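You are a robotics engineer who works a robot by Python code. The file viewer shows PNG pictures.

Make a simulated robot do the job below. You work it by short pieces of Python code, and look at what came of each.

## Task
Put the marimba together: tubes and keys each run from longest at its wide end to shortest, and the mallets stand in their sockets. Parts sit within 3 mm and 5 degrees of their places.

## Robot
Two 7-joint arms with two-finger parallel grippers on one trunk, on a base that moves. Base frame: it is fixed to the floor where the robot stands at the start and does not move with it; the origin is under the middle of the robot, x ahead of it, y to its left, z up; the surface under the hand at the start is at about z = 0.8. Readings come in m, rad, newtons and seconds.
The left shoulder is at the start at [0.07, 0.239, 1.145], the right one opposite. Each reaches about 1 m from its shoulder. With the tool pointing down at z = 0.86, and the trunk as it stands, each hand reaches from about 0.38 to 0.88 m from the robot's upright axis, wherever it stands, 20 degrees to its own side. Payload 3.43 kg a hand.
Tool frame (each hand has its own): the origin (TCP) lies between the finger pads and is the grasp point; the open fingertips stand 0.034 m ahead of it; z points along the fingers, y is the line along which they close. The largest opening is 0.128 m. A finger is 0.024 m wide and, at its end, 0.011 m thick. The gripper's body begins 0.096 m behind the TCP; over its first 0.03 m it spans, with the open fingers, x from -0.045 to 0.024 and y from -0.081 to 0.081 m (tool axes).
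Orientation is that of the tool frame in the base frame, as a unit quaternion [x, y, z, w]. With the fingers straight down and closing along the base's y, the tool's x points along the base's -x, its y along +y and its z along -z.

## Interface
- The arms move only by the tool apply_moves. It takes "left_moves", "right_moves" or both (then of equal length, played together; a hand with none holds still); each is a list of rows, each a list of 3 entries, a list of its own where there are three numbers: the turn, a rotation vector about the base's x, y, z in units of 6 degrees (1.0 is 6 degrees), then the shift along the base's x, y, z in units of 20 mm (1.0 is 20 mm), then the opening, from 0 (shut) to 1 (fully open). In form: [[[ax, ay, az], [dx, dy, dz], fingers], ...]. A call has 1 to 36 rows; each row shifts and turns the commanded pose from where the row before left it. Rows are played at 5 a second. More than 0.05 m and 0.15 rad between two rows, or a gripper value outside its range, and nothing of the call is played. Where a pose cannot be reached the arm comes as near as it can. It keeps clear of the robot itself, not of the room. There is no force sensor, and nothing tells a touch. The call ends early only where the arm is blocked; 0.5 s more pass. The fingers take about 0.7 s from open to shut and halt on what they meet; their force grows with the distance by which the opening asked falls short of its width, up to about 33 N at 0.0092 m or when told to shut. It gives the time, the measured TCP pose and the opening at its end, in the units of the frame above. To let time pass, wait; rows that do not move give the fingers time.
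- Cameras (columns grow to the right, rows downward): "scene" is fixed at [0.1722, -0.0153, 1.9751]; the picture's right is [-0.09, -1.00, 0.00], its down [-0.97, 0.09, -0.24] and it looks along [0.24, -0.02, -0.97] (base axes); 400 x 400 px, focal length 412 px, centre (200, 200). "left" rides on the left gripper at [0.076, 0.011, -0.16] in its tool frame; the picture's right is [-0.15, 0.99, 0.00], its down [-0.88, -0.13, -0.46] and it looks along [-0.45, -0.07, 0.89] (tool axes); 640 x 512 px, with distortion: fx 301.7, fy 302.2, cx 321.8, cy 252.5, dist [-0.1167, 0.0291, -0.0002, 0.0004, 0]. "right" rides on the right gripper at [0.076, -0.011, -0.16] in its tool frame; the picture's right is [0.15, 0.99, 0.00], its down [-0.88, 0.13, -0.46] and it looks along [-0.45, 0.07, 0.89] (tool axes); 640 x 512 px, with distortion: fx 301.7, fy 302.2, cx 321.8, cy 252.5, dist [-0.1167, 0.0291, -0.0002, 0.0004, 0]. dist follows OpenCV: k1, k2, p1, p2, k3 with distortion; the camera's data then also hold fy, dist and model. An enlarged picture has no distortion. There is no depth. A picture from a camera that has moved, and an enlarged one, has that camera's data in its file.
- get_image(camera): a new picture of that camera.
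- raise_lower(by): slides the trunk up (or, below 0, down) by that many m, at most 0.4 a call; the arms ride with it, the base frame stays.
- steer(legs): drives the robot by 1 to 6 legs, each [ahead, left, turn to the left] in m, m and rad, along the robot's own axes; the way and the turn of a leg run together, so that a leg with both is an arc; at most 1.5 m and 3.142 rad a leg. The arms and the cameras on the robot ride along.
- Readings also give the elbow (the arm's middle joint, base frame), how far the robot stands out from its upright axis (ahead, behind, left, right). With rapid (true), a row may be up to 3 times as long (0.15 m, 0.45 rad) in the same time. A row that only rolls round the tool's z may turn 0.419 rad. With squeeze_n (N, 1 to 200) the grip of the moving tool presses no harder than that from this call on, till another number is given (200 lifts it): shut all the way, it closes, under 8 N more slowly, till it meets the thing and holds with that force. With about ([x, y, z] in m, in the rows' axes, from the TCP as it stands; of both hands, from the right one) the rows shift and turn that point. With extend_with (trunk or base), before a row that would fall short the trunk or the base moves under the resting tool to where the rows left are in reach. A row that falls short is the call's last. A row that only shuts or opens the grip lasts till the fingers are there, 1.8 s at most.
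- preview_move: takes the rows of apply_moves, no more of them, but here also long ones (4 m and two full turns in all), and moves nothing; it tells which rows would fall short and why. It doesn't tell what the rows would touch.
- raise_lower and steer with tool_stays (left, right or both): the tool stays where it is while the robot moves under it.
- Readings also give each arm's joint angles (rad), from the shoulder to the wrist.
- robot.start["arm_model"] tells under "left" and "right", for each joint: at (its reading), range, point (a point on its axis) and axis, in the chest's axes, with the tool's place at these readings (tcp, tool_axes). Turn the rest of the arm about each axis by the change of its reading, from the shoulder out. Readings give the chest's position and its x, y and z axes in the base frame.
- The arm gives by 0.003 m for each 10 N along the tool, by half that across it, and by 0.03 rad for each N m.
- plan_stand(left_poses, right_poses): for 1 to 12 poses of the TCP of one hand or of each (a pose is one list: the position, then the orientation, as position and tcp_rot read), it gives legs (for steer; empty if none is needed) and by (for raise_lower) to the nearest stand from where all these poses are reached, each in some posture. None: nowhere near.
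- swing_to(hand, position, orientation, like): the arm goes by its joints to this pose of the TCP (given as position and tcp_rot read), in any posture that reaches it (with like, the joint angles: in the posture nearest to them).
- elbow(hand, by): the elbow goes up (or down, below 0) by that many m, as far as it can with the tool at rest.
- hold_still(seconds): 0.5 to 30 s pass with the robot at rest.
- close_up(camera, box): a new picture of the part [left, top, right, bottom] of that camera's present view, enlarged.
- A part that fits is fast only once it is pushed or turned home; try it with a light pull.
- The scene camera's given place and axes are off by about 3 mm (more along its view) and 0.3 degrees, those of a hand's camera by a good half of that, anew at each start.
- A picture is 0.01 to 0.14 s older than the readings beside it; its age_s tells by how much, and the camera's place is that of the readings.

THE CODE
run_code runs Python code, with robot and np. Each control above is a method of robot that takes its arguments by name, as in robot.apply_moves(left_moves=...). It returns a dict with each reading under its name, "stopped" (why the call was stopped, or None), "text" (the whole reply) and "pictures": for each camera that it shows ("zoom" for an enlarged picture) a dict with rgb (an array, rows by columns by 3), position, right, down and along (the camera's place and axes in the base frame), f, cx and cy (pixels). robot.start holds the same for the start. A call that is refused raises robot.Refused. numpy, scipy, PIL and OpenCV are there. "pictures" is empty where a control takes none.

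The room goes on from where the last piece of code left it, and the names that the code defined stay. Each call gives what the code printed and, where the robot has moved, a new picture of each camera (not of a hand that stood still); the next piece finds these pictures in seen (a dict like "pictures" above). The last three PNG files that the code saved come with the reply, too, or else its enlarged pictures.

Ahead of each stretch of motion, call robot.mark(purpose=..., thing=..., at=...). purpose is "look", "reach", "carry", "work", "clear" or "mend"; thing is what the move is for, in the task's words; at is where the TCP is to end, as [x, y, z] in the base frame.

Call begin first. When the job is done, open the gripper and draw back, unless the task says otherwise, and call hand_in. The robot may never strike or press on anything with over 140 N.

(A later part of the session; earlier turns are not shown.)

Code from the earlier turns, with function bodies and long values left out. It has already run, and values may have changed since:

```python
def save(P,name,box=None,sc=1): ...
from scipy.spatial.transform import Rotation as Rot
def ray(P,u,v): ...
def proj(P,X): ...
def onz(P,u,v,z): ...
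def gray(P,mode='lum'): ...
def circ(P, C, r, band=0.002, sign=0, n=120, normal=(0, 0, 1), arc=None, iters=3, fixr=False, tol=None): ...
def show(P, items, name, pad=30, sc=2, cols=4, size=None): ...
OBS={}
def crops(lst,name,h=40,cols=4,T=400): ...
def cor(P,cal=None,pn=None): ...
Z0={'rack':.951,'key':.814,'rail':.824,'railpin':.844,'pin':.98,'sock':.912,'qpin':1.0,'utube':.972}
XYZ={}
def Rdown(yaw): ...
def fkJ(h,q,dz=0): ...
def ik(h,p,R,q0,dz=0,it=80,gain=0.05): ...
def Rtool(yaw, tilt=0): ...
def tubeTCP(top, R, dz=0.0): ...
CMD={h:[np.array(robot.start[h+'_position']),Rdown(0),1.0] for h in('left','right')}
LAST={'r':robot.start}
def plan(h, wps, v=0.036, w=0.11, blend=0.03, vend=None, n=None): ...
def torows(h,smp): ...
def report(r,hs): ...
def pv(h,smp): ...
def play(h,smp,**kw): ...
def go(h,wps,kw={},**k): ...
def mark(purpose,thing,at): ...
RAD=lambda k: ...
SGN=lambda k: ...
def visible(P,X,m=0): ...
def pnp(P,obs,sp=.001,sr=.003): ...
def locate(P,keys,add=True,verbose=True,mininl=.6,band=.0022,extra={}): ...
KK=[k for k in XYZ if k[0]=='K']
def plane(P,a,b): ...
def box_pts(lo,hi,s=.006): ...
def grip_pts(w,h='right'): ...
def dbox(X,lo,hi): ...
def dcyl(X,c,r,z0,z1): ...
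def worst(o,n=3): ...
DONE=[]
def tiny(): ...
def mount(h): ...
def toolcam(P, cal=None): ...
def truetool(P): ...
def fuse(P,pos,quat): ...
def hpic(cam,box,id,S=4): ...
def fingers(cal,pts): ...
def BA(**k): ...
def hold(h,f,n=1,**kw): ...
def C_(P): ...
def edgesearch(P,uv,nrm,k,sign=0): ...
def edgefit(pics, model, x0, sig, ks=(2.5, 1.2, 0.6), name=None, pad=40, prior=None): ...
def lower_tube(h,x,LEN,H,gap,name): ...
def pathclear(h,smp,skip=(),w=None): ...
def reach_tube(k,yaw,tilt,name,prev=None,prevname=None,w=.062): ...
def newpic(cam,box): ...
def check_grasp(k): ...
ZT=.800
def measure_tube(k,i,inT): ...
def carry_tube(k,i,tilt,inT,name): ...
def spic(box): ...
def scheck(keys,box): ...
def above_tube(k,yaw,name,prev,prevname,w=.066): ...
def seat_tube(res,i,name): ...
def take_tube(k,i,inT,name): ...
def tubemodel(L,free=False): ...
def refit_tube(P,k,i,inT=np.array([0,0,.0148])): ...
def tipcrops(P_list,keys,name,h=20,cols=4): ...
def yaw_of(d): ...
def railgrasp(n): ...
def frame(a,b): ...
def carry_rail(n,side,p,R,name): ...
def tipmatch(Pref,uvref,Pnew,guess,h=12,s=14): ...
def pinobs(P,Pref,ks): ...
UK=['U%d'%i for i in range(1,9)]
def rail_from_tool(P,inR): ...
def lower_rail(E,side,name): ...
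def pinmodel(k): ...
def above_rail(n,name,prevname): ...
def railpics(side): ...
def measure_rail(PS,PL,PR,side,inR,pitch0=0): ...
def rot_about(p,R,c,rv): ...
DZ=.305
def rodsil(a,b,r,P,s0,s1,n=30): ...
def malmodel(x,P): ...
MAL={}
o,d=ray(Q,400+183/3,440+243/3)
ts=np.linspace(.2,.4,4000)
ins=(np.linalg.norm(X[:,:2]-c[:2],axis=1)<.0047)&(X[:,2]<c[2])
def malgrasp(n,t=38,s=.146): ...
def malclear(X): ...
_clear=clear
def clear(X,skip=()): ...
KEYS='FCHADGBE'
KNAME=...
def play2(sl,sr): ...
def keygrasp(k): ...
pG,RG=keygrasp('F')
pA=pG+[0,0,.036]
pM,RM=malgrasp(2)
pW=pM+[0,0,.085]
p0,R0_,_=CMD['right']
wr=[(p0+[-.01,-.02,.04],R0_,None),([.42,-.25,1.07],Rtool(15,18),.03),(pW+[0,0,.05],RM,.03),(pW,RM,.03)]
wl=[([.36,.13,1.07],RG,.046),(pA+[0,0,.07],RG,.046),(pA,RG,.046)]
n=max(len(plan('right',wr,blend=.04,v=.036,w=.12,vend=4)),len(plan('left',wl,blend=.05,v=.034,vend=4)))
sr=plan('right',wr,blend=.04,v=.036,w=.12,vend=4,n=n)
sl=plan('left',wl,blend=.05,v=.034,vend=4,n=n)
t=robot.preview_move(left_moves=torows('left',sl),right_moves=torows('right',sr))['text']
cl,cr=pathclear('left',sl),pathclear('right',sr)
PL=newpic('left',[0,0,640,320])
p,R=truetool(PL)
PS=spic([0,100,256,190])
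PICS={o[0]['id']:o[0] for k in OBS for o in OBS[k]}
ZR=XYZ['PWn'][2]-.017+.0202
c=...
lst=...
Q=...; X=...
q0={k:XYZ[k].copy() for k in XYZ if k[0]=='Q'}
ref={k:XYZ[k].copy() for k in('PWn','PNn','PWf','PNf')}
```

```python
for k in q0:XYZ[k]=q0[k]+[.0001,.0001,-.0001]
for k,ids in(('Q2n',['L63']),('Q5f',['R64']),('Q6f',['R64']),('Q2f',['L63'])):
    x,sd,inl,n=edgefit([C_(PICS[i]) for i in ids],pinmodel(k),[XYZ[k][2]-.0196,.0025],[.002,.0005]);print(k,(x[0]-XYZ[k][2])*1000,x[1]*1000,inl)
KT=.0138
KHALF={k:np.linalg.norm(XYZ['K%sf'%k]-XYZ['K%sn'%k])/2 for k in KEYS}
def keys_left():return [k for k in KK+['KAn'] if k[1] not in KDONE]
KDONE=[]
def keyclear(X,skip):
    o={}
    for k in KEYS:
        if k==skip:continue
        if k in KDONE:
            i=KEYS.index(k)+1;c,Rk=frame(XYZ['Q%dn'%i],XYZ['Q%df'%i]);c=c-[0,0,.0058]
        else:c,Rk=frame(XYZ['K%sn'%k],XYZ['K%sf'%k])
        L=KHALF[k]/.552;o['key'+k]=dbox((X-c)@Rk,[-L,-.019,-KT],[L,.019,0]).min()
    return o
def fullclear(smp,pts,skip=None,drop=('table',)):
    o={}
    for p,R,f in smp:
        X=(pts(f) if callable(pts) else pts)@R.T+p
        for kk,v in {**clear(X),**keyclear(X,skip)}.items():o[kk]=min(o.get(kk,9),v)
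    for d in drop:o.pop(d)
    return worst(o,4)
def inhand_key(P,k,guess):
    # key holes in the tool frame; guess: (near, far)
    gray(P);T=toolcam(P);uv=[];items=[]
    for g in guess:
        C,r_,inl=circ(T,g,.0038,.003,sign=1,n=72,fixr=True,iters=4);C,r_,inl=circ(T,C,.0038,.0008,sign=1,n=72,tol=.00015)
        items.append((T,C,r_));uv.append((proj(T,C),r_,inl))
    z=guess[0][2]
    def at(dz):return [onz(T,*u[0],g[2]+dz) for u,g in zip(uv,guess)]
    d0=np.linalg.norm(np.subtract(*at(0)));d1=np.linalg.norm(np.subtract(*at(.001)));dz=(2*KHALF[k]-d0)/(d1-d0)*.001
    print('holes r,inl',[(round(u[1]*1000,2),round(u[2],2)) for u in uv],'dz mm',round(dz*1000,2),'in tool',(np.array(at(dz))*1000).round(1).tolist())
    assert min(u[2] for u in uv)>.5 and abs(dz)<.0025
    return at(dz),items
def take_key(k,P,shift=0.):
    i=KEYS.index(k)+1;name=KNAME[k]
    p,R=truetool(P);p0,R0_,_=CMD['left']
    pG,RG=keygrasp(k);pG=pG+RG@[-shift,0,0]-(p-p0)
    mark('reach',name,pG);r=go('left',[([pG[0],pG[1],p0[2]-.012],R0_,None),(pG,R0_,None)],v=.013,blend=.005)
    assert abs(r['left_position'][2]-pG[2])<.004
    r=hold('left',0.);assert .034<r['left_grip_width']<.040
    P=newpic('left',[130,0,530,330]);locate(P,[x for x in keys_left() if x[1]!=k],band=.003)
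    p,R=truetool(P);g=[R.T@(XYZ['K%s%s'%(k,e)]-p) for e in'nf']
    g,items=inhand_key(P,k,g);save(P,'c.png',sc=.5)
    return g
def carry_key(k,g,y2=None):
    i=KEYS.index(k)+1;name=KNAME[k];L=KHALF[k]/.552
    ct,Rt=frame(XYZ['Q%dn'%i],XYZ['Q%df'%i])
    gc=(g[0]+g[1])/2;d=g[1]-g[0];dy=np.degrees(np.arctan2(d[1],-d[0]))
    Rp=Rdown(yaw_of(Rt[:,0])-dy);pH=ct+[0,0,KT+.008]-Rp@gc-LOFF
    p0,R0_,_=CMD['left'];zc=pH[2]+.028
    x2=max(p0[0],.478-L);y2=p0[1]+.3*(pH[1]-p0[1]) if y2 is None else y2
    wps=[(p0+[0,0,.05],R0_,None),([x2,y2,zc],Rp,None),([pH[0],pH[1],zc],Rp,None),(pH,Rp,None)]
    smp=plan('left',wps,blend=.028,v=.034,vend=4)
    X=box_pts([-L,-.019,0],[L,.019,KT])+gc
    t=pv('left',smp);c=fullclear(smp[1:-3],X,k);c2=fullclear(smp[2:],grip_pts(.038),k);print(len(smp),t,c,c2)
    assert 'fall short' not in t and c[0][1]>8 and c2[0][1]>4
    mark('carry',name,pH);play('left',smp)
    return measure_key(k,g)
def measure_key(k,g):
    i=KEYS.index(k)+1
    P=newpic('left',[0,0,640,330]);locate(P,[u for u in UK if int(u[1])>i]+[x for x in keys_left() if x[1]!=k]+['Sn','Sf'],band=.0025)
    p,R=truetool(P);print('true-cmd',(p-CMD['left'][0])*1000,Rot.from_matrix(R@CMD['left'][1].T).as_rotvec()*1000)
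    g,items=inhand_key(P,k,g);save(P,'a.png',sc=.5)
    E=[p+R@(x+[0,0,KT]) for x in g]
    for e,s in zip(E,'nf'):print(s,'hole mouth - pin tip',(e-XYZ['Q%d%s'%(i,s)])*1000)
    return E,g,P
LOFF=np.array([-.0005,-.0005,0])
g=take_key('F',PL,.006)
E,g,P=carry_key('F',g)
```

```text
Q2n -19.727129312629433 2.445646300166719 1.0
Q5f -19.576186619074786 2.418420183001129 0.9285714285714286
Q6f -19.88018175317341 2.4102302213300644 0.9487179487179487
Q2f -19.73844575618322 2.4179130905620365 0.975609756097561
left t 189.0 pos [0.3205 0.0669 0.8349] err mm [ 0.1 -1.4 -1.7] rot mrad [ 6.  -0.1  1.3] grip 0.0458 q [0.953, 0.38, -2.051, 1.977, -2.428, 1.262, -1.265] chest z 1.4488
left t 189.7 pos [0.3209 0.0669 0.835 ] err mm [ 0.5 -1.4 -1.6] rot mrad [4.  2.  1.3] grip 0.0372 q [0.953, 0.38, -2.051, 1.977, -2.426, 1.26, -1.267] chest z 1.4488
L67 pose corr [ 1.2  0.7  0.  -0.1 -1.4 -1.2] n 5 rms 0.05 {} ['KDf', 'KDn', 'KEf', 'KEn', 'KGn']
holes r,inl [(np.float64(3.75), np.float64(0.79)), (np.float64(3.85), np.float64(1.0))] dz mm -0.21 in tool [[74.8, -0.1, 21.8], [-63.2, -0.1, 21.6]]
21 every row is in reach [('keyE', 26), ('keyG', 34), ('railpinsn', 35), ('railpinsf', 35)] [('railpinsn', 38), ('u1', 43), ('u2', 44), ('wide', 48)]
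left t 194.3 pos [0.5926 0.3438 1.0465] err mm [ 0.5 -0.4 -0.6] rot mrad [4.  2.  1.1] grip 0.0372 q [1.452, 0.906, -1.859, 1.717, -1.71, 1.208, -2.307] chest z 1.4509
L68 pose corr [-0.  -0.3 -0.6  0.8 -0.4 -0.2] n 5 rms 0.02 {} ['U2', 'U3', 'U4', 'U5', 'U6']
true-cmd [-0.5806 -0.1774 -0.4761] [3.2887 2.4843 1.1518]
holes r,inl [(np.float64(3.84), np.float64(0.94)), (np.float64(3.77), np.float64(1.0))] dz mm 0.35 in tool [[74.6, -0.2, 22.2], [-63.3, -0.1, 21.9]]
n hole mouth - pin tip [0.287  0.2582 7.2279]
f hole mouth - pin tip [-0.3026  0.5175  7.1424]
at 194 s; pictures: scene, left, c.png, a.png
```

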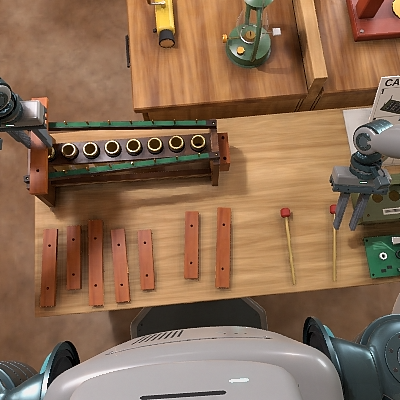

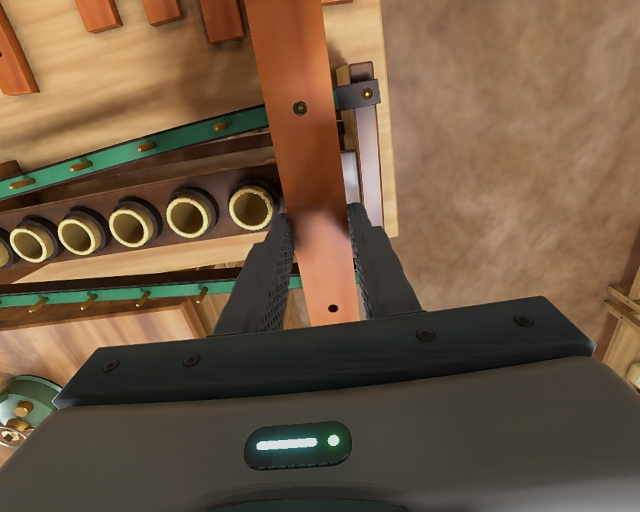

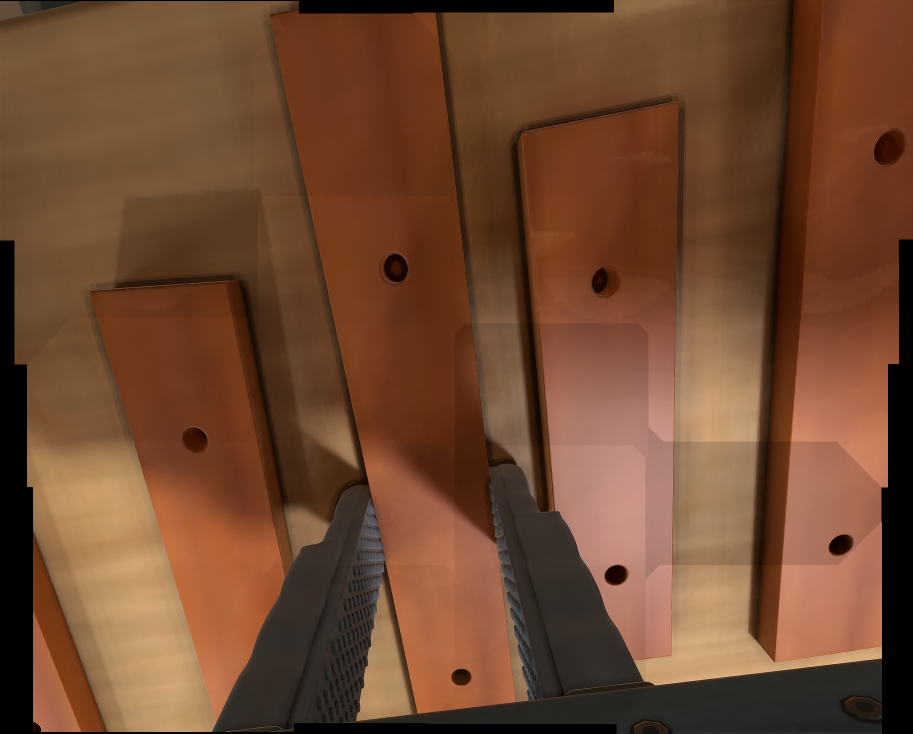

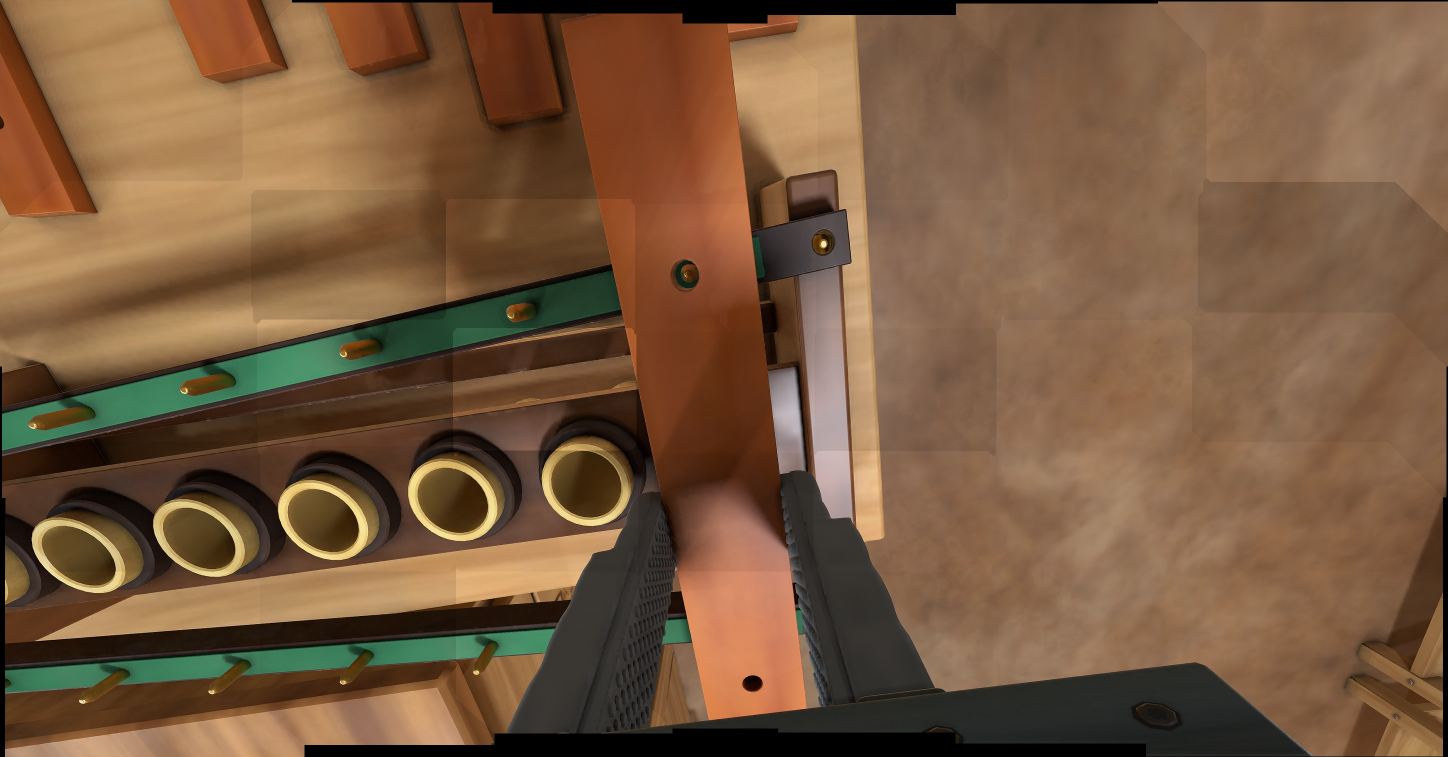

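```python
def lower_key(k,E,g):
    i=KEYS.index(k)+1;p0,R0_,_=CMD['left'];N,F_=XYZ['Q%dn'%i],XYZ['Q%df'%i]
    a=E[1]-E[0];b=F_-N;dy=np.radians(yaw_of(b)-yaw_of(a));R=Rot.from_rotvec([0,0,dy*.7]).as_matrix()@R0_
    d=(N+F_)/2-(E[0]+E[1])/2;print('corr',d*1000,dy*1000)
    assert np.linalg.norm(d[:2])<.005 and -.012<d[2]<-.004
    zs=(max(.0035,-d[2]-.002),.003,.0005,-.002,-.005,-.009,-.0135,-.0175,-.0198)
    mark('carry',KNAME[k],p0+d+[0,0,zs[-1]])
    play('left',[(p0+d+[0,0,z],R,0.) for z in zs])
    P=newpic('left',[0,0,640,330]);locate(P,[u for u in UK if int(u[1])>i]+[x for x in keys_left() if x[1]!=k]+['Sn','Sf'],band=.0025)
    p,R=truetool(P);save(P,'b.png',sc=.5)
    e=[p+R@(x+[0,0,KT])-XYZ['Q%d%s'%(i,s)] for x,s in zip(g,'nf')];print('seated mouth - tip',(np.array(e)*1000).round(1).tolist())
    crops([(P,*proj(toolcam(P),x)) for x in g],'c.png',h=90,cols=2)
    return all(np.linalg.norm(x[:2])<.002 and x[2]<-.0175 for x in e)
ok=lower_key('F',E,g);print(ok)
```

```text
corr [ 0.0078 -0.3879 -7.1852] -1.8049022829224197
left t 196.8 pos [0.592  0.3447 1.0189] err mm [-0.1  0.8 -1.2] rot mrad [ 4.  -0.   4.3] grip 0.0372 q [1.407, 0.888, -1.864, 1.684, -1.737, 1.169, -2.311] chest z 1.4514
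L69 pose corr [ 0.1 -0.2 -0.8  0.4 -1.3  0.6] n 4 rms 0.02 {} ['U2', 'U3', 'U4', 'U5']
seated mouth - tip [[-0.2, 0.4, -20.0], [-0.8, 0.7, -19.8]]
True
at 197 s; pictures: scene, left, b.png, c.png
```

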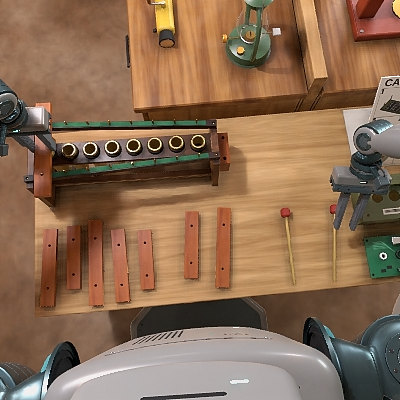

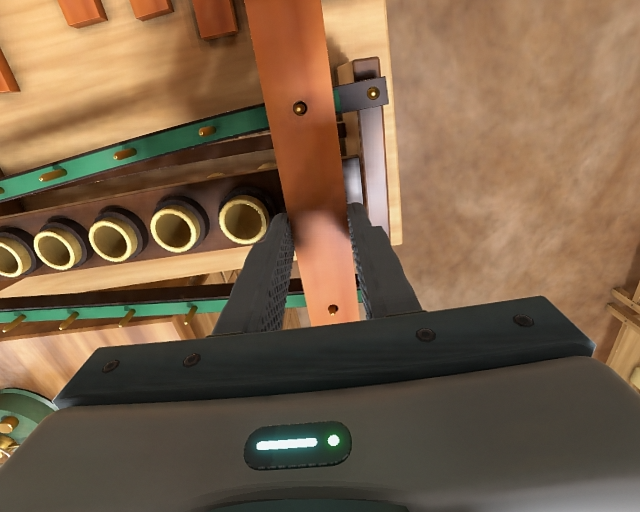

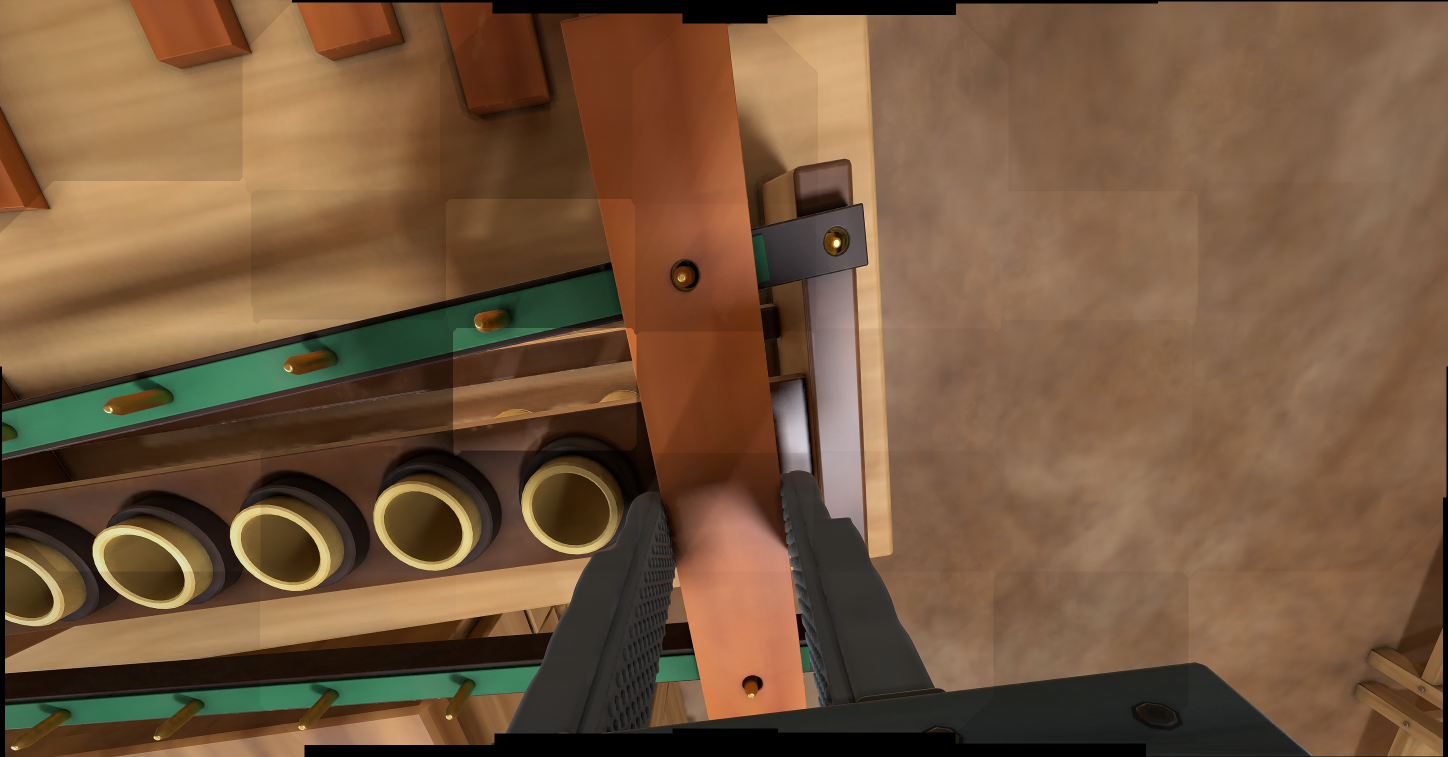

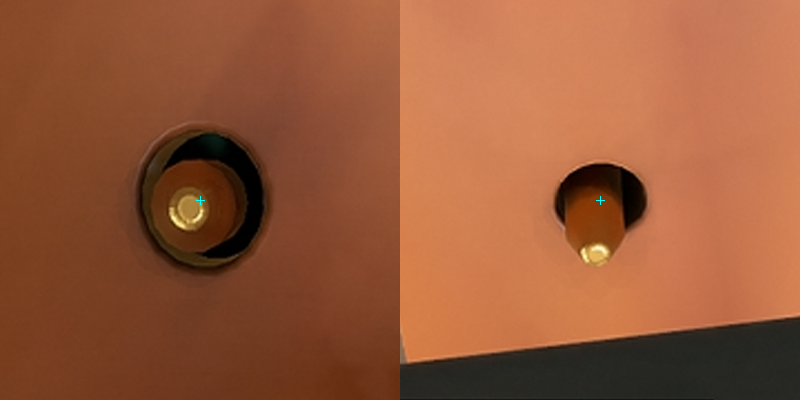

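```python
SHIFT={'F':.006,'C':.003}
def above_key(k,prev):
    mark('clear',KNAME[prev],CMD['left'][0]+[0,0,.05]);hold('left',.0445);KDONE.append(prev)
    pG,RG=keygrasp(k);pG=pG+RG@[-SHIFT.get(k,0),0,0];pA=pG+[0,0,.036]
    gap=min([abs((XYZ['K%sf'%j]+XYZ['K%sn'%j])[1]/2-pG[1])-.038 for j in KEYS if j!=k and j not in KDONE]+[1])
    w=max(.048,.038+min(.014,gap-.012))
    p0,R0_,_=CMD['left'];zc=p0[2]+.055
    wps=[([p0[0],p0[1],zc],R0_,.0445),([.41,p0[1]+.7*(pG[1]-p0[1]),zc],RG,w),(pA+[0,0,.06],RG,w),(pA,RG,w)]
    smp=plan('left',wps,blend=.03,v=.036,vend=4)
    t=pv('left',smp);c=fullclear(smp[2:],lambda f:grip_pts(f*.128));print(len(smp),t,c,w)
    assert 'fall short' not in t and c[0][1]>6
    mark('reach',KNAME[k],pG);play('left',smp)
    P=newpic('left',[0,0,640,320]);obs,_=locate(P,keys_left(),band=.003);save(P,'a.png',sc=.4)
    p,R=truetool(P);print('true-cmd',(p-CMD['left'][0])*1000,Rot.from_matrix(R@CMD['left'][1].T).as_rotvec()*1000)
    assert 'K%sf'%k in obs or 'K%sn'%k in obs
    return P
PL=above_key('C','F')
```

```text
left t 198.2 pos [0.5912 0.3434 1.0187] err mm [-0.9 -0.5 -1.4] rot mrad [4.  2.  4.3] grip 0.0443 q [1.407, 0.887, -1.864, 1.684, -1.738, 1.169, -2.309] chest z 1.4513
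17 every row is in reach [('keyC', 26), ('keyB', 26), ('keyD', 28), ('railpinsn', 37)] 0.049216063947905744
left t 202.0 pos [0.3139 0.2647 0.873 ] err mm [ 0.7 -1.1 -0. ] rot mrad [0.  2.  0.1] grip 0.0492 q [0.997, 0.906, -2.058, 2.197, -2.498, 1.127, -1.553] chest z 1.4461
L70 pose corr [ 0.6 -0.9 -1.1  1.4 -0.7  0.4] n 8 rms 0.06 {} ['KAf', 'KBn', 'KCf', 'KDn', 'KEf', 'KEn', 'KGn', 'KAn']
true-cmd [-0.8892 -0.9319  0.0026] [-0.5937  3.9133 -0.2375]
at 202 s; pictures: scene, left, a.png
```

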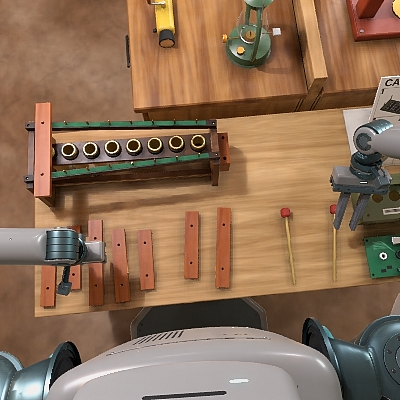

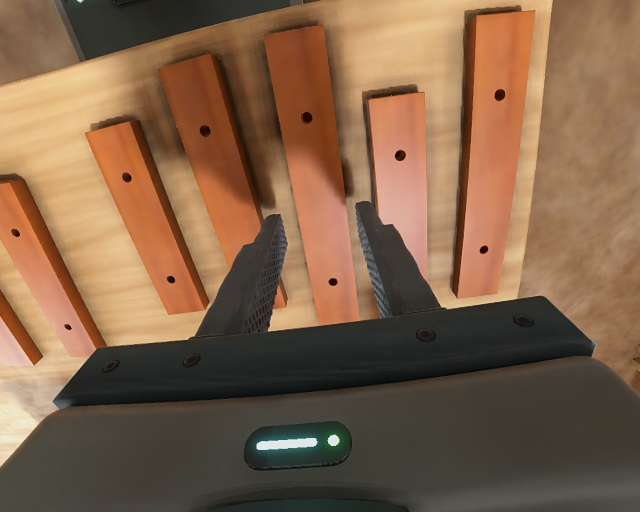

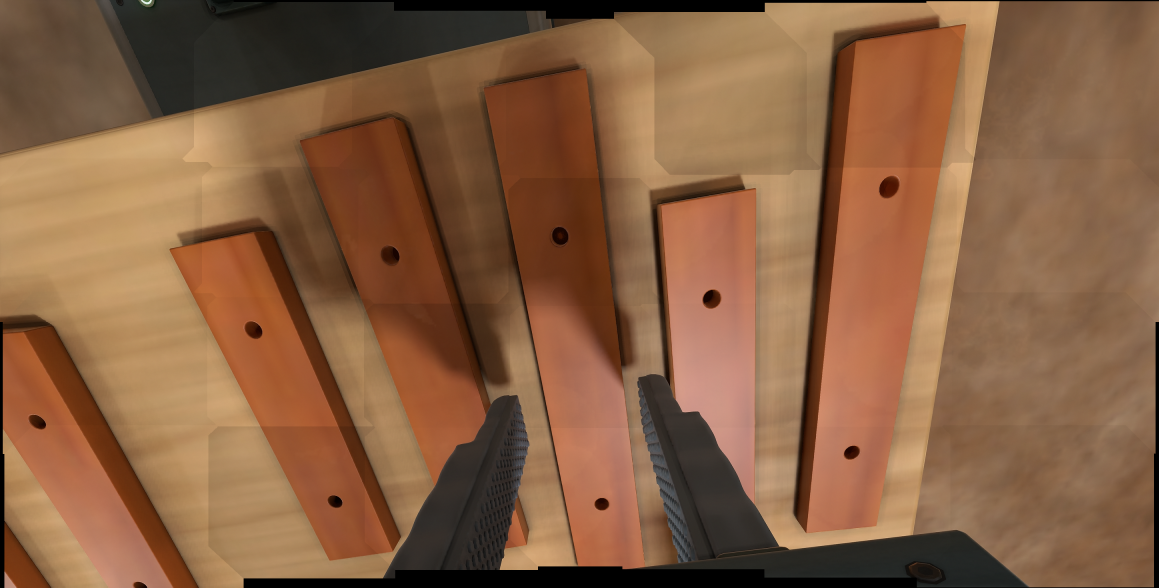

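```python
g=take_key('C',PL,SHIFT['C'])
E,g,P=carry_key('C',g,y2=.283)
```

```text
left t 203.4 pos [0.3154 0.2652 0.8369] err mm [ 1.3 -1.5 -0.1] rot mrad [0.  2.  0.1] grip 0.0492 q [0.946, 0.866, -2.07, 2.091, -2.534, 1.061, -1.553] chest z 1.449
left t 204.0 pos [0.3154 0.2654 0.8368] err mm [ 1.3 -1.3 -0.2] rot mrad [0.  2.  0.1] grip 0.0369 q [0.946, 0.866, -2.07, 2.089, -2.534, 1.059, -1.555] chest z 1.449
L71 pose corr [ 0.5 -0.8 -0.1  0.  -0.7  0.6] n 5 rms 0.07 {} ['KAf', 'KBn', 'KDn', 'KEf', 'KAn']
holes r,inl [(np.float64(3.51), np.float64(0.81)), (np.float64(3.88), np.float64(1.0))] dz mm -0.24 in tool [[69.3, 0.1, 22.3], [-62.0, -0.1, 22.0]]
18 every row is in reach [('keyB', 30), ('keyF', 31), ('keyD', 34), ('railpinsn', 35)] [('keyF', 17), ('railpinsn', 40), ('u2', 44), ('u1', 44)]
left t 208.1 pos [0.5885 0.2891 1.0474] err mm [-0.2  0.9 -0.1] rot mrad [-2.  2.  2.] grip 0.0369 q [1.461, 0.822, -1.864, 1.763, -1.726, 1.218, -2.175] chest z 1.45
L72 pose corr [ 0.   0.  -0.  -0.1  0.2  0.3] n 6 rms 0.02 {} ['U3', 'U4', 'U5', 'U6', 'U7', 'KGf']
true-cmd [-0.7203  0.2324 -0.4159] [-1.3471  1.3864  1.5603]
holes r,inl [(np.float64(3.84), np.float64(0.93)), (np.float64(3.81), np.float64(0.97))] dz mm 0.32 in tool [[69.1, -0.2, 22.6], [-62.2, -0.1, 22.3]]
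n hole mouth - pin tip [0.1831 0.2716 7.204 ]
f hole mouth - pin tip [-0.3937  0.8262  7.3344]
at 208 s; pictures: scene, left, c.png, a.png
```

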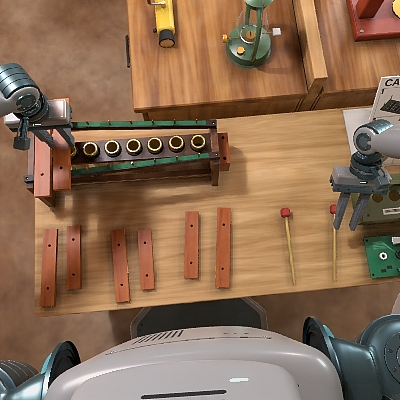

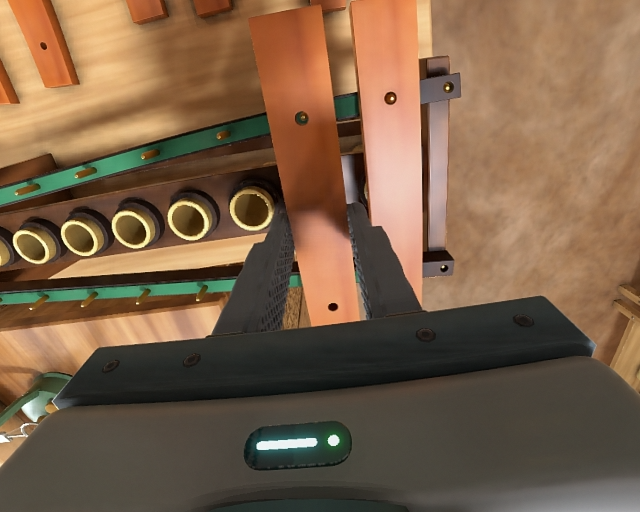

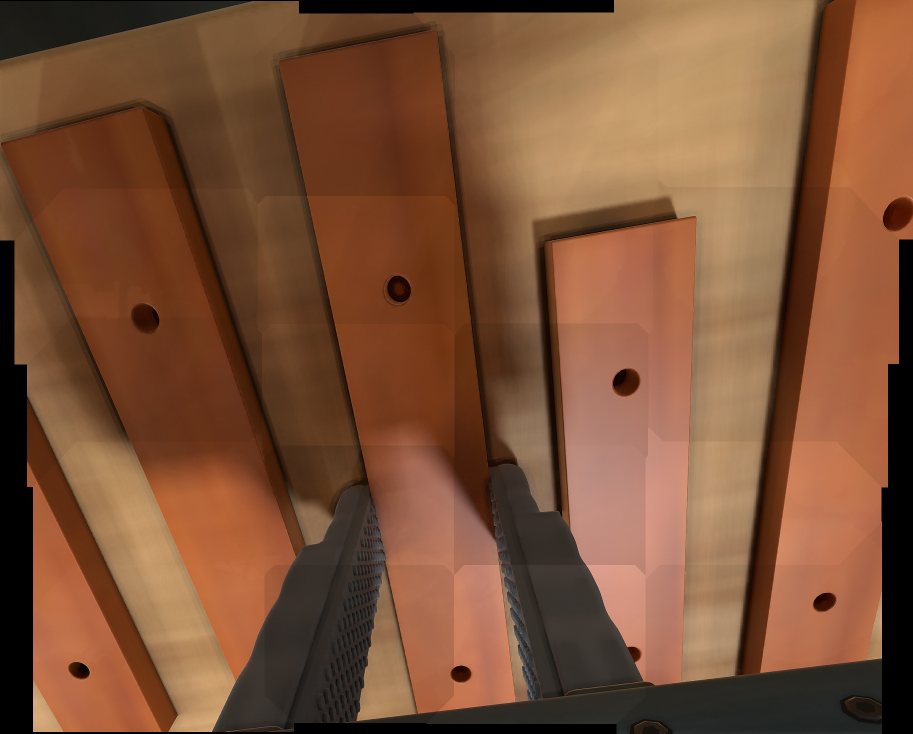

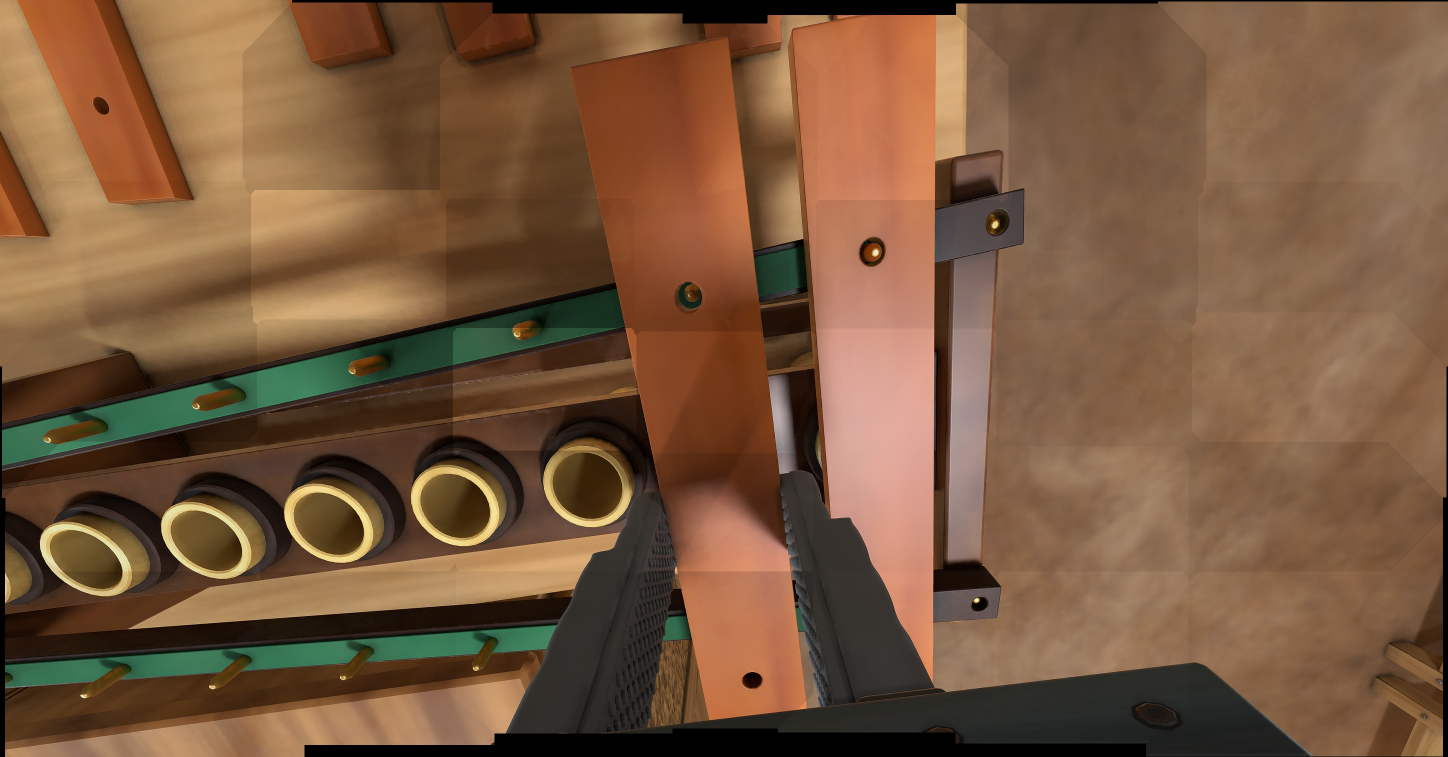

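```python
if lower_key('C',E,g): PL=above_key('H','C')
```

```text
corr [ 0.1053 -0.5489 -7.2692] -4.146742698873966
left t 210.2 pos [0.5882 0.287  1.0203] err mm [-0.6 -0.7 -0.2] rot mrad [0.  2.  4.9] grip 0.0369 q [1.417, 0.803, -1.871, 1.726, -1.752, 1.183, -2.182] chest z 1.45
L73 pose corr [ 0.8  0.5  0.3 -0.3 -1.6  0.1] n 6 rms 0.04 {} ['U3', 'U4', 'U5', 'U6', 'U7', 'KGf']
seated mouth - tip [[1.1, -0.6, -19.4], [0.5, -0.1, -19.4]]
left t 210.7 pos [0.5894 0.2871 1.0196] err mm [ 0.6 -0.6 -0.9] rot mrad [ 0.   2.  -5.1] grip 0.0439 q [1.415, 0.801, -1.871, 1.723, -1.752, 1.183, -2.19] chest z 1.45
21 every row is in reach [('keyH', 26), ('railpinsn', 38), ('keyG', 41), ('keyC', 43)] 0.052
left t 215.6 pos [ 0.3202 -0.0948  0.8724] err mm [ 1.5 -0.2 -0.6] rot mrad [ 0.1  2.  -0.5] grip 0.0511 q [1.049, -0.012, -2.047, 1.796, -2.213, 1.295, -1.243] chest z 1.4479
L74 pose corr [-0.1  0.3 -0.1  1.9 -0.6 -0.4] n 6 rms 0.08 {} ['KEf', 'KEn', 'KGf', 'KGn', 'KHf', 'KHn']
true-cmd [ 0.8099 -0.8486 -0.2951] [-0.8231  4.1015 -0.6217]
at 216 s; pictures: scene, left, b.png, c.png, a.png
```

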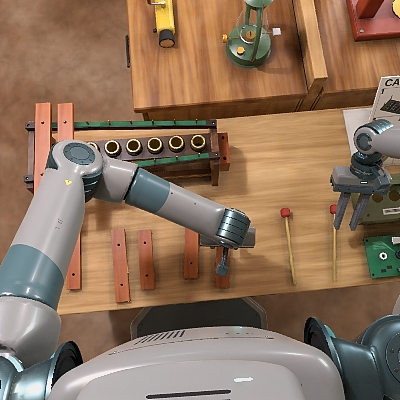

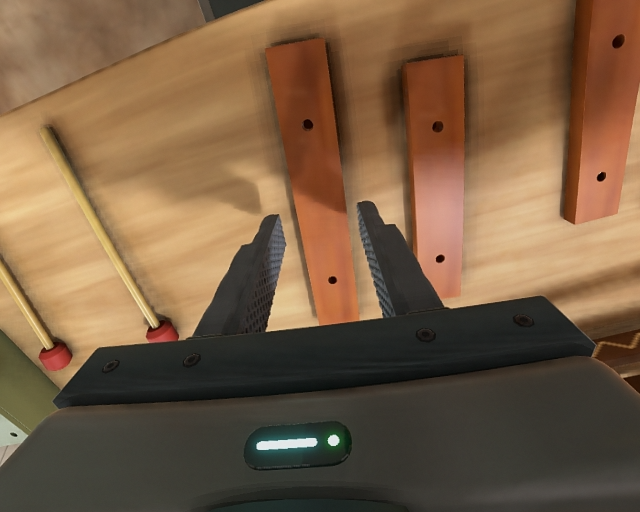

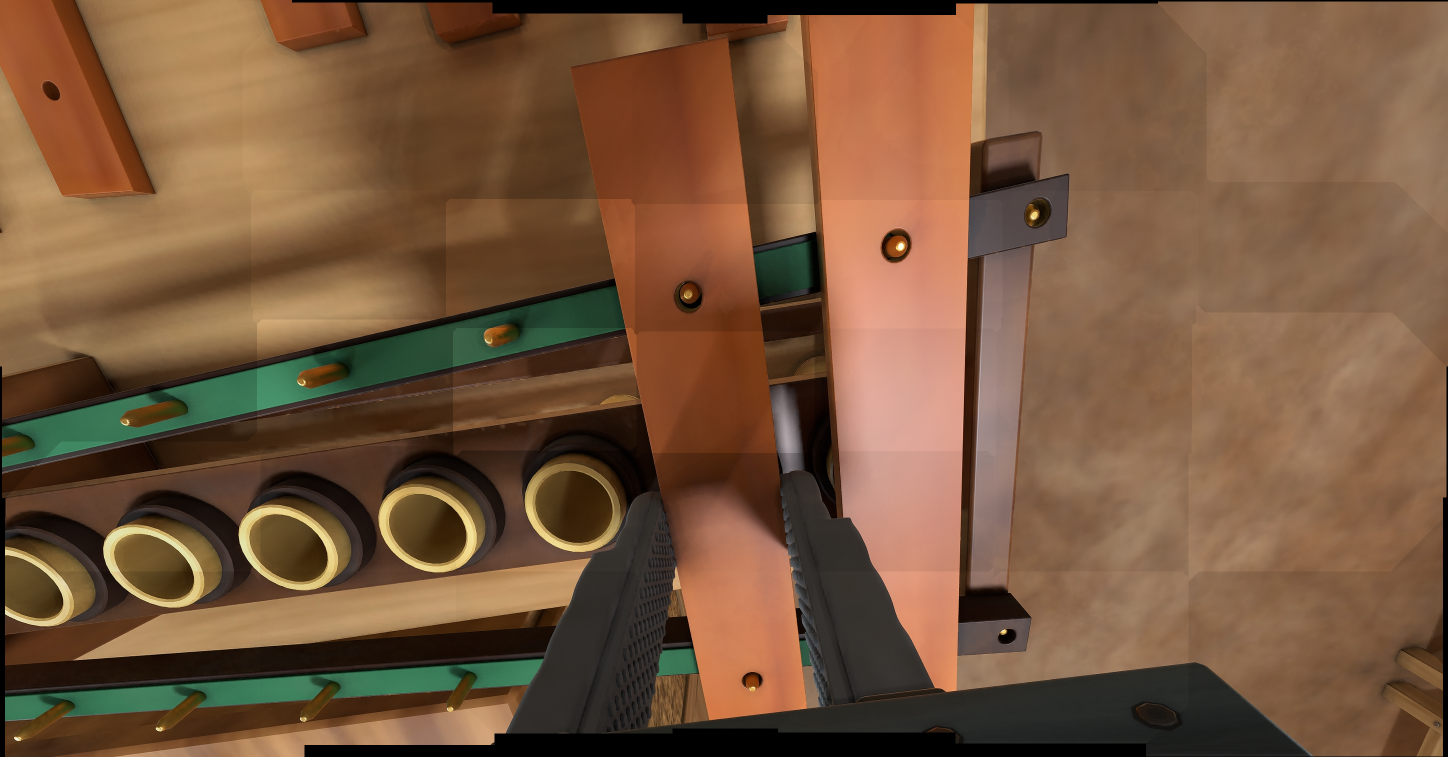

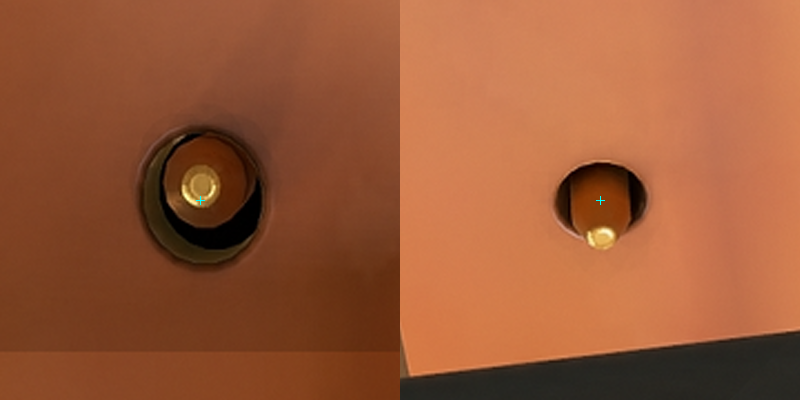

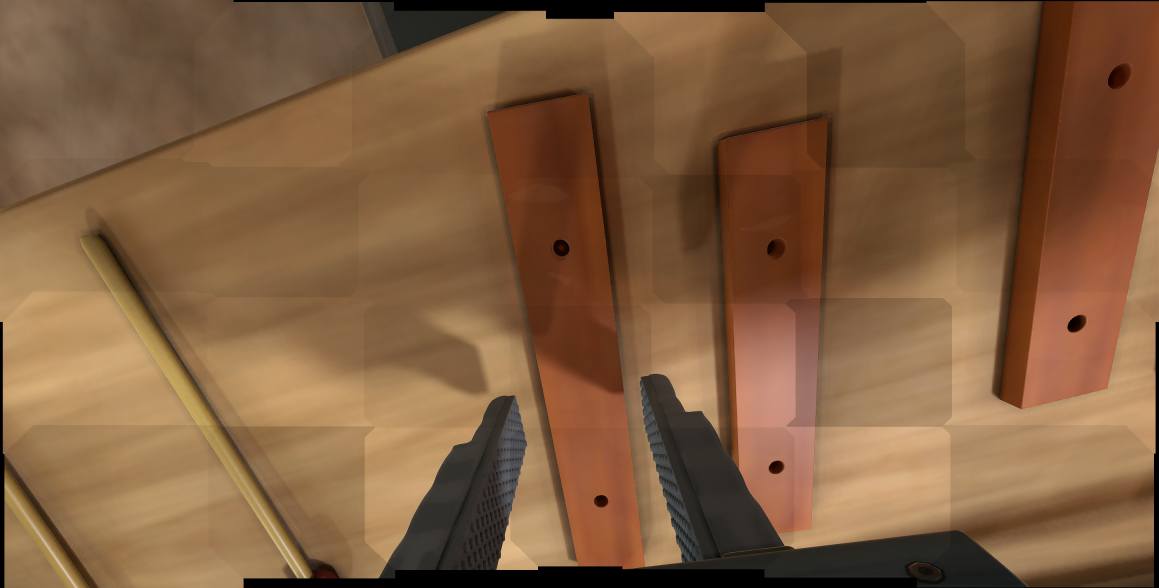

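```python
print(LAST['r']['left_elbow'])
g=take_key('H',PL,.001)
E,g,P=carry_key('H',g,y2=.04)
```

```text
[0.4324, 0.2062, 1.218]
left t 216.9 pos [ 0.3178 -0.0938  0.8361] err mm [-1.1  0.1 -1.2] rot mrad [ 0.1  2.  -0.5] grip 0.0511 q [0.998, -0.019, -2.08, 1.709, -2.25, 1.241, -1.276] chest z 1.4479
left t 217.5 pos [ 0.3176 -0.0936  0.8361] err mm [-1.3  0.3 -1.2] rot mrad [ 0.1  2.  -0.5] grip 0.0371 q [0.998, -0.019, -2.08, 1.709, -2.248, 1.241, -1.276] chest z 1.4478
L75 pose corr [ 0.1  0.4  0.1 -0.5 -0.1  0.7] n 2 rms 0.01 {} ['KGf', 'KGn']
holes r,inl [(np.float64(3.83), np.float64(0.81)), (np.float64(3.8), np.float64(1.0))] dz mm 0.48 in tool [[61.6, -0.3, 22.9], [-63.1, 0.0, 22.8]]
21 every row is in reach [('railpinsf', 35), ('railpinsn', 35), ('keyC', 48), ('keyG', 53)] [('keyC', 17), ('railpinsn', 39), ('u3', 44), ('u2', 45)]
left t 222.1 pos [0.5827 0.2331 1.0469] err mm [-0.5  0.7 -1.3] rot mrad [-2.   2.   1.4] grip 0.0371 q [1.463, 0.728, -1.861, 1.796, -1.74, 1.237, -2.053] chest z 1.4474
L76 pose corr [-0.4  0.3 -0.9  0.7  0.4  2.3] n 6 rms 0.03 {} ['U4', 'U5', 'U6', 'U7', 'U8', 'KGf']
true-cmd [-1.2881 -0.0224 -0.5641] [ 0.0147  2.4752 -0.5233]
holes r,inl [(np.float64(3.85), np.float64(0.93)), (np.float64(3.81), np.float64(0.97))] dz mm -0.02 in tool [[61.7, -0.3, 22.9], [-63.0, 0.0, 22.8]]
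n hole mouth - pin tip [-0.6718  0.5216  7.5338]
f hole mouth - pin tip [-1.2495  0.4613  7.3813]
at 222 s; pictures: scene, left, c.png, a.png
```

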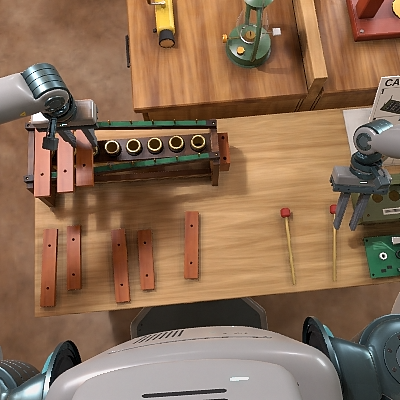

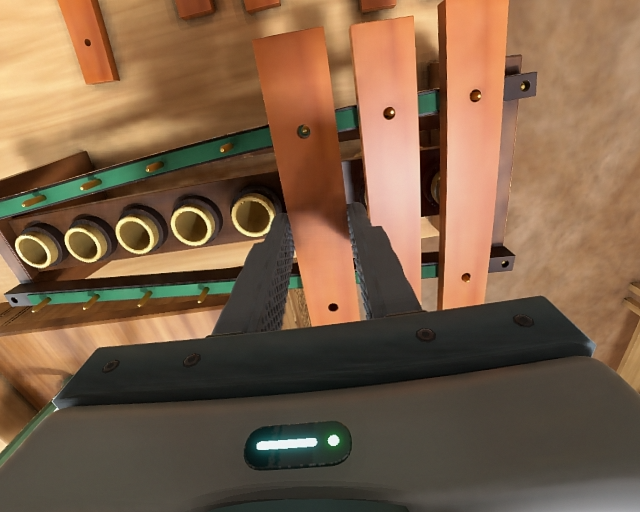

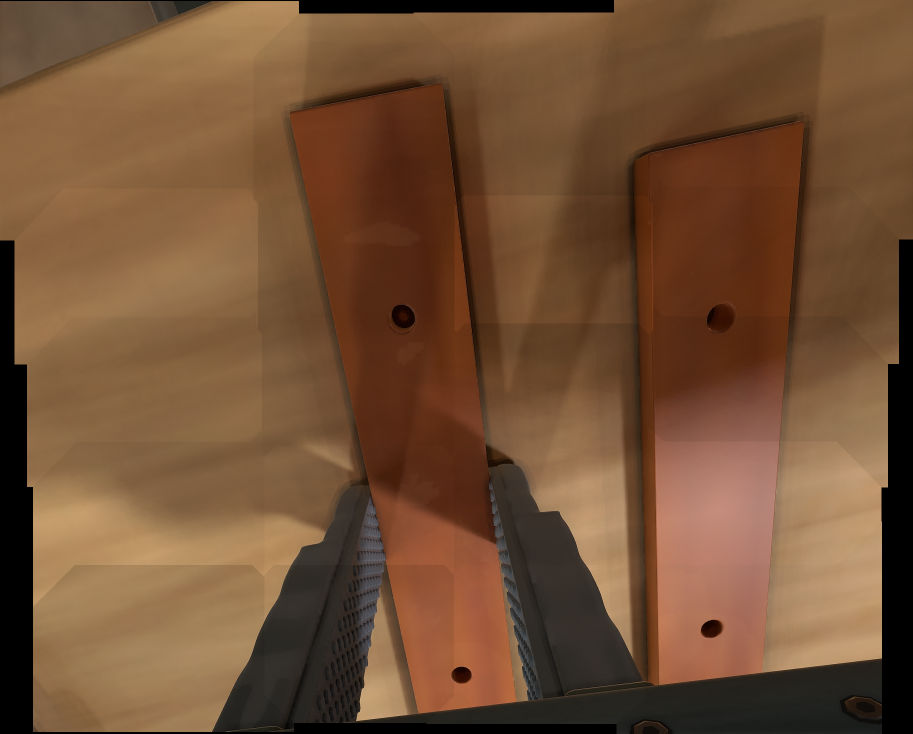

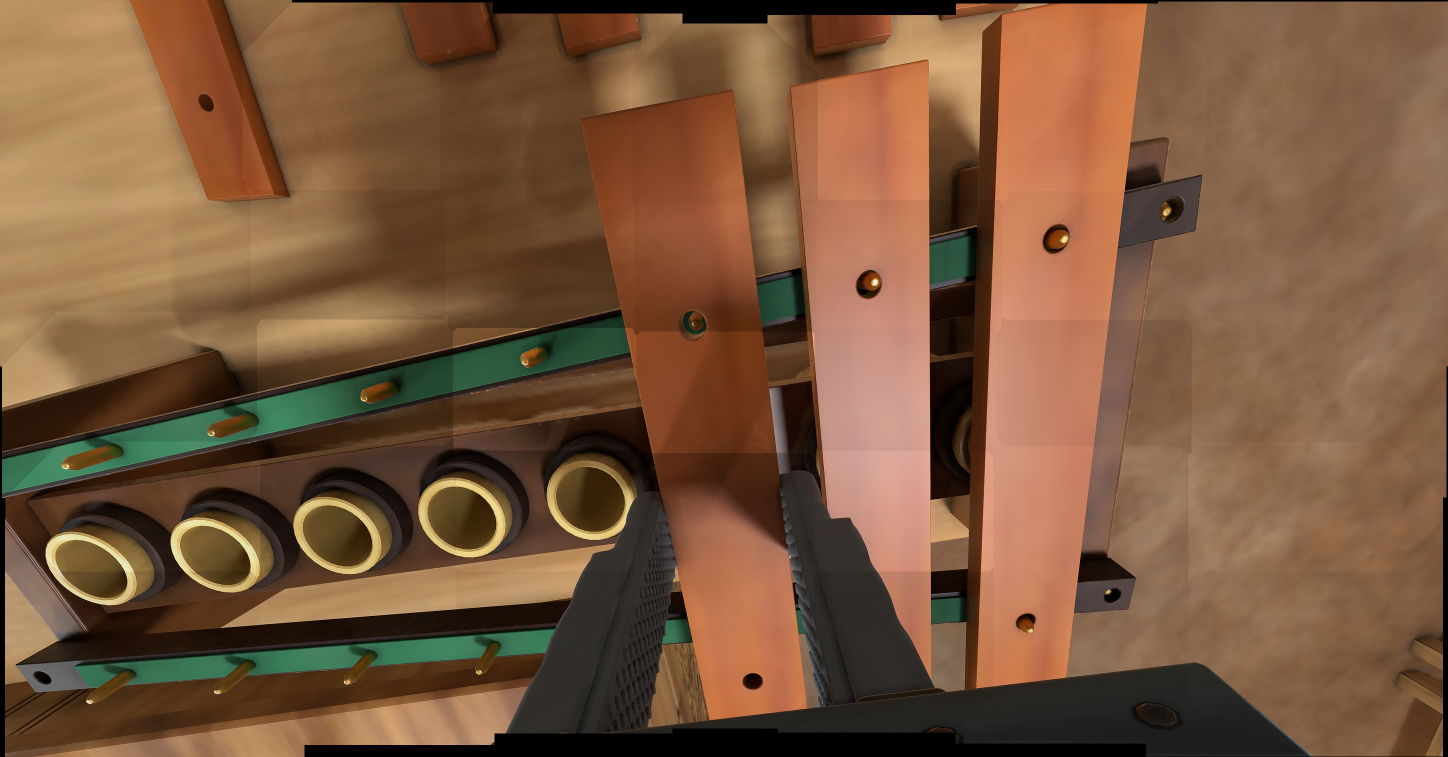

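```python
Ph=P
if lower_key('H',E,g): PL=above_key('A','H')
Q=C_(Ph);items=[]
for k in [x for x in XYZ if x[0]=='Q']:
    if not visible(Q,XYZ[k],20):continue
    try:
        C,r_,inl=circ(Q,XYZ[k]-[0,0,.0003],.00125,.0009,sign=-1,n=48,fixr=True,iters=4,tol=.0001)
        print(k,((C-XYZ[k])[:2]*1000).round(2),round(inl,2));items.append((Q,C,r_))
    except Exception as e:print(k,'fail')
show(None,items,'b.png',cols=6,pad=8)
```

```text
corr [ 0.9606 -0.4915 -7.4576] 0.5624478162808507
left t 224.3 pos [0.5838 0.2307 1.0208] err mm [-0.3 -1.3 -0.2] rot mrad [-2.  2.  1.] grip 0.0371 q [1.419, 0.712, -1.869, 1.756, -1.772, 1.203, -2.061] chest z 1.4475
L77 pose corr [0.8 0.5 0.1 0.6 0.1 1.7] n 6 rms 0.03 {} ['U4', 'U5', 'U6', 'U7', 'U8', 'KGf']
seated mouth - tip [[1.2, -0.3, -19.3], [0.6, -0.4, -19.5]]
left t 225.1 pos [0.5837 0.2328 1.0206] err mm [-0.4  0.8 -0.4] rot mrad [-2.  2.  1.] grip 0.0441 q [1.417, 0.712, -1.869, 1.756, -1.772, 1.203, -2.063] chest z 1.4474
18 every row is in reach [('keyA', 26), ('keyB', 28), ('railpinsn', 38), ('keyH', 42)] 0.052
left t 229.4 pos [0.3087 0.3963 0.8733] err mm [ 0.5 -0.1  0.3] rot mrad [-2.  -2.   2.3] grip 0.0524 q [1.052, 1.19, -2.128, 2.107, -2.45, 0.88, -1.874] chest z 1.4493
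L78 pose corr [ 0.2 -0.1  0.5  1.5 -1.3  1. ] n 6 rms 0.08 {} ['KAf', 'KBn', 'KDf', 'KDn', 'KEf', 'KAn']
true-cmd [ 0.0146 -0.0328 -0.6957] [-1.7832 -0.5643  1.2047]
Q1n [ 0.86 -0.13] 0.46
Q2n [0.08 0.05] 0.46
Q3n [0.1  0.02] 0.38
Q4n [-0.09 -0.21] 0.65
Q5n [-0.09 -0.24] 0.62
Q6n [-0.02 -0.32] 0.69
Q7n [ 0.   -0.45] 0.71
Q1f [-0.24 -0.23] 0.44
Q2f [-0.2 -0.7] 0.67
Q3f [-0.68  0.41] 0.48
Q4f [-0.91 -0.12] 0.58
Q5f [ 0.28 -0.26] 0.85
Q6f [ 0.36 -0.38] 0.85
Q7f [ 0.38 -0.55] 0.75
Q8f [ 0.36 -0.81] 0.73
at 229 s; pictures: scene, left, c.png, a.png, b.png
```

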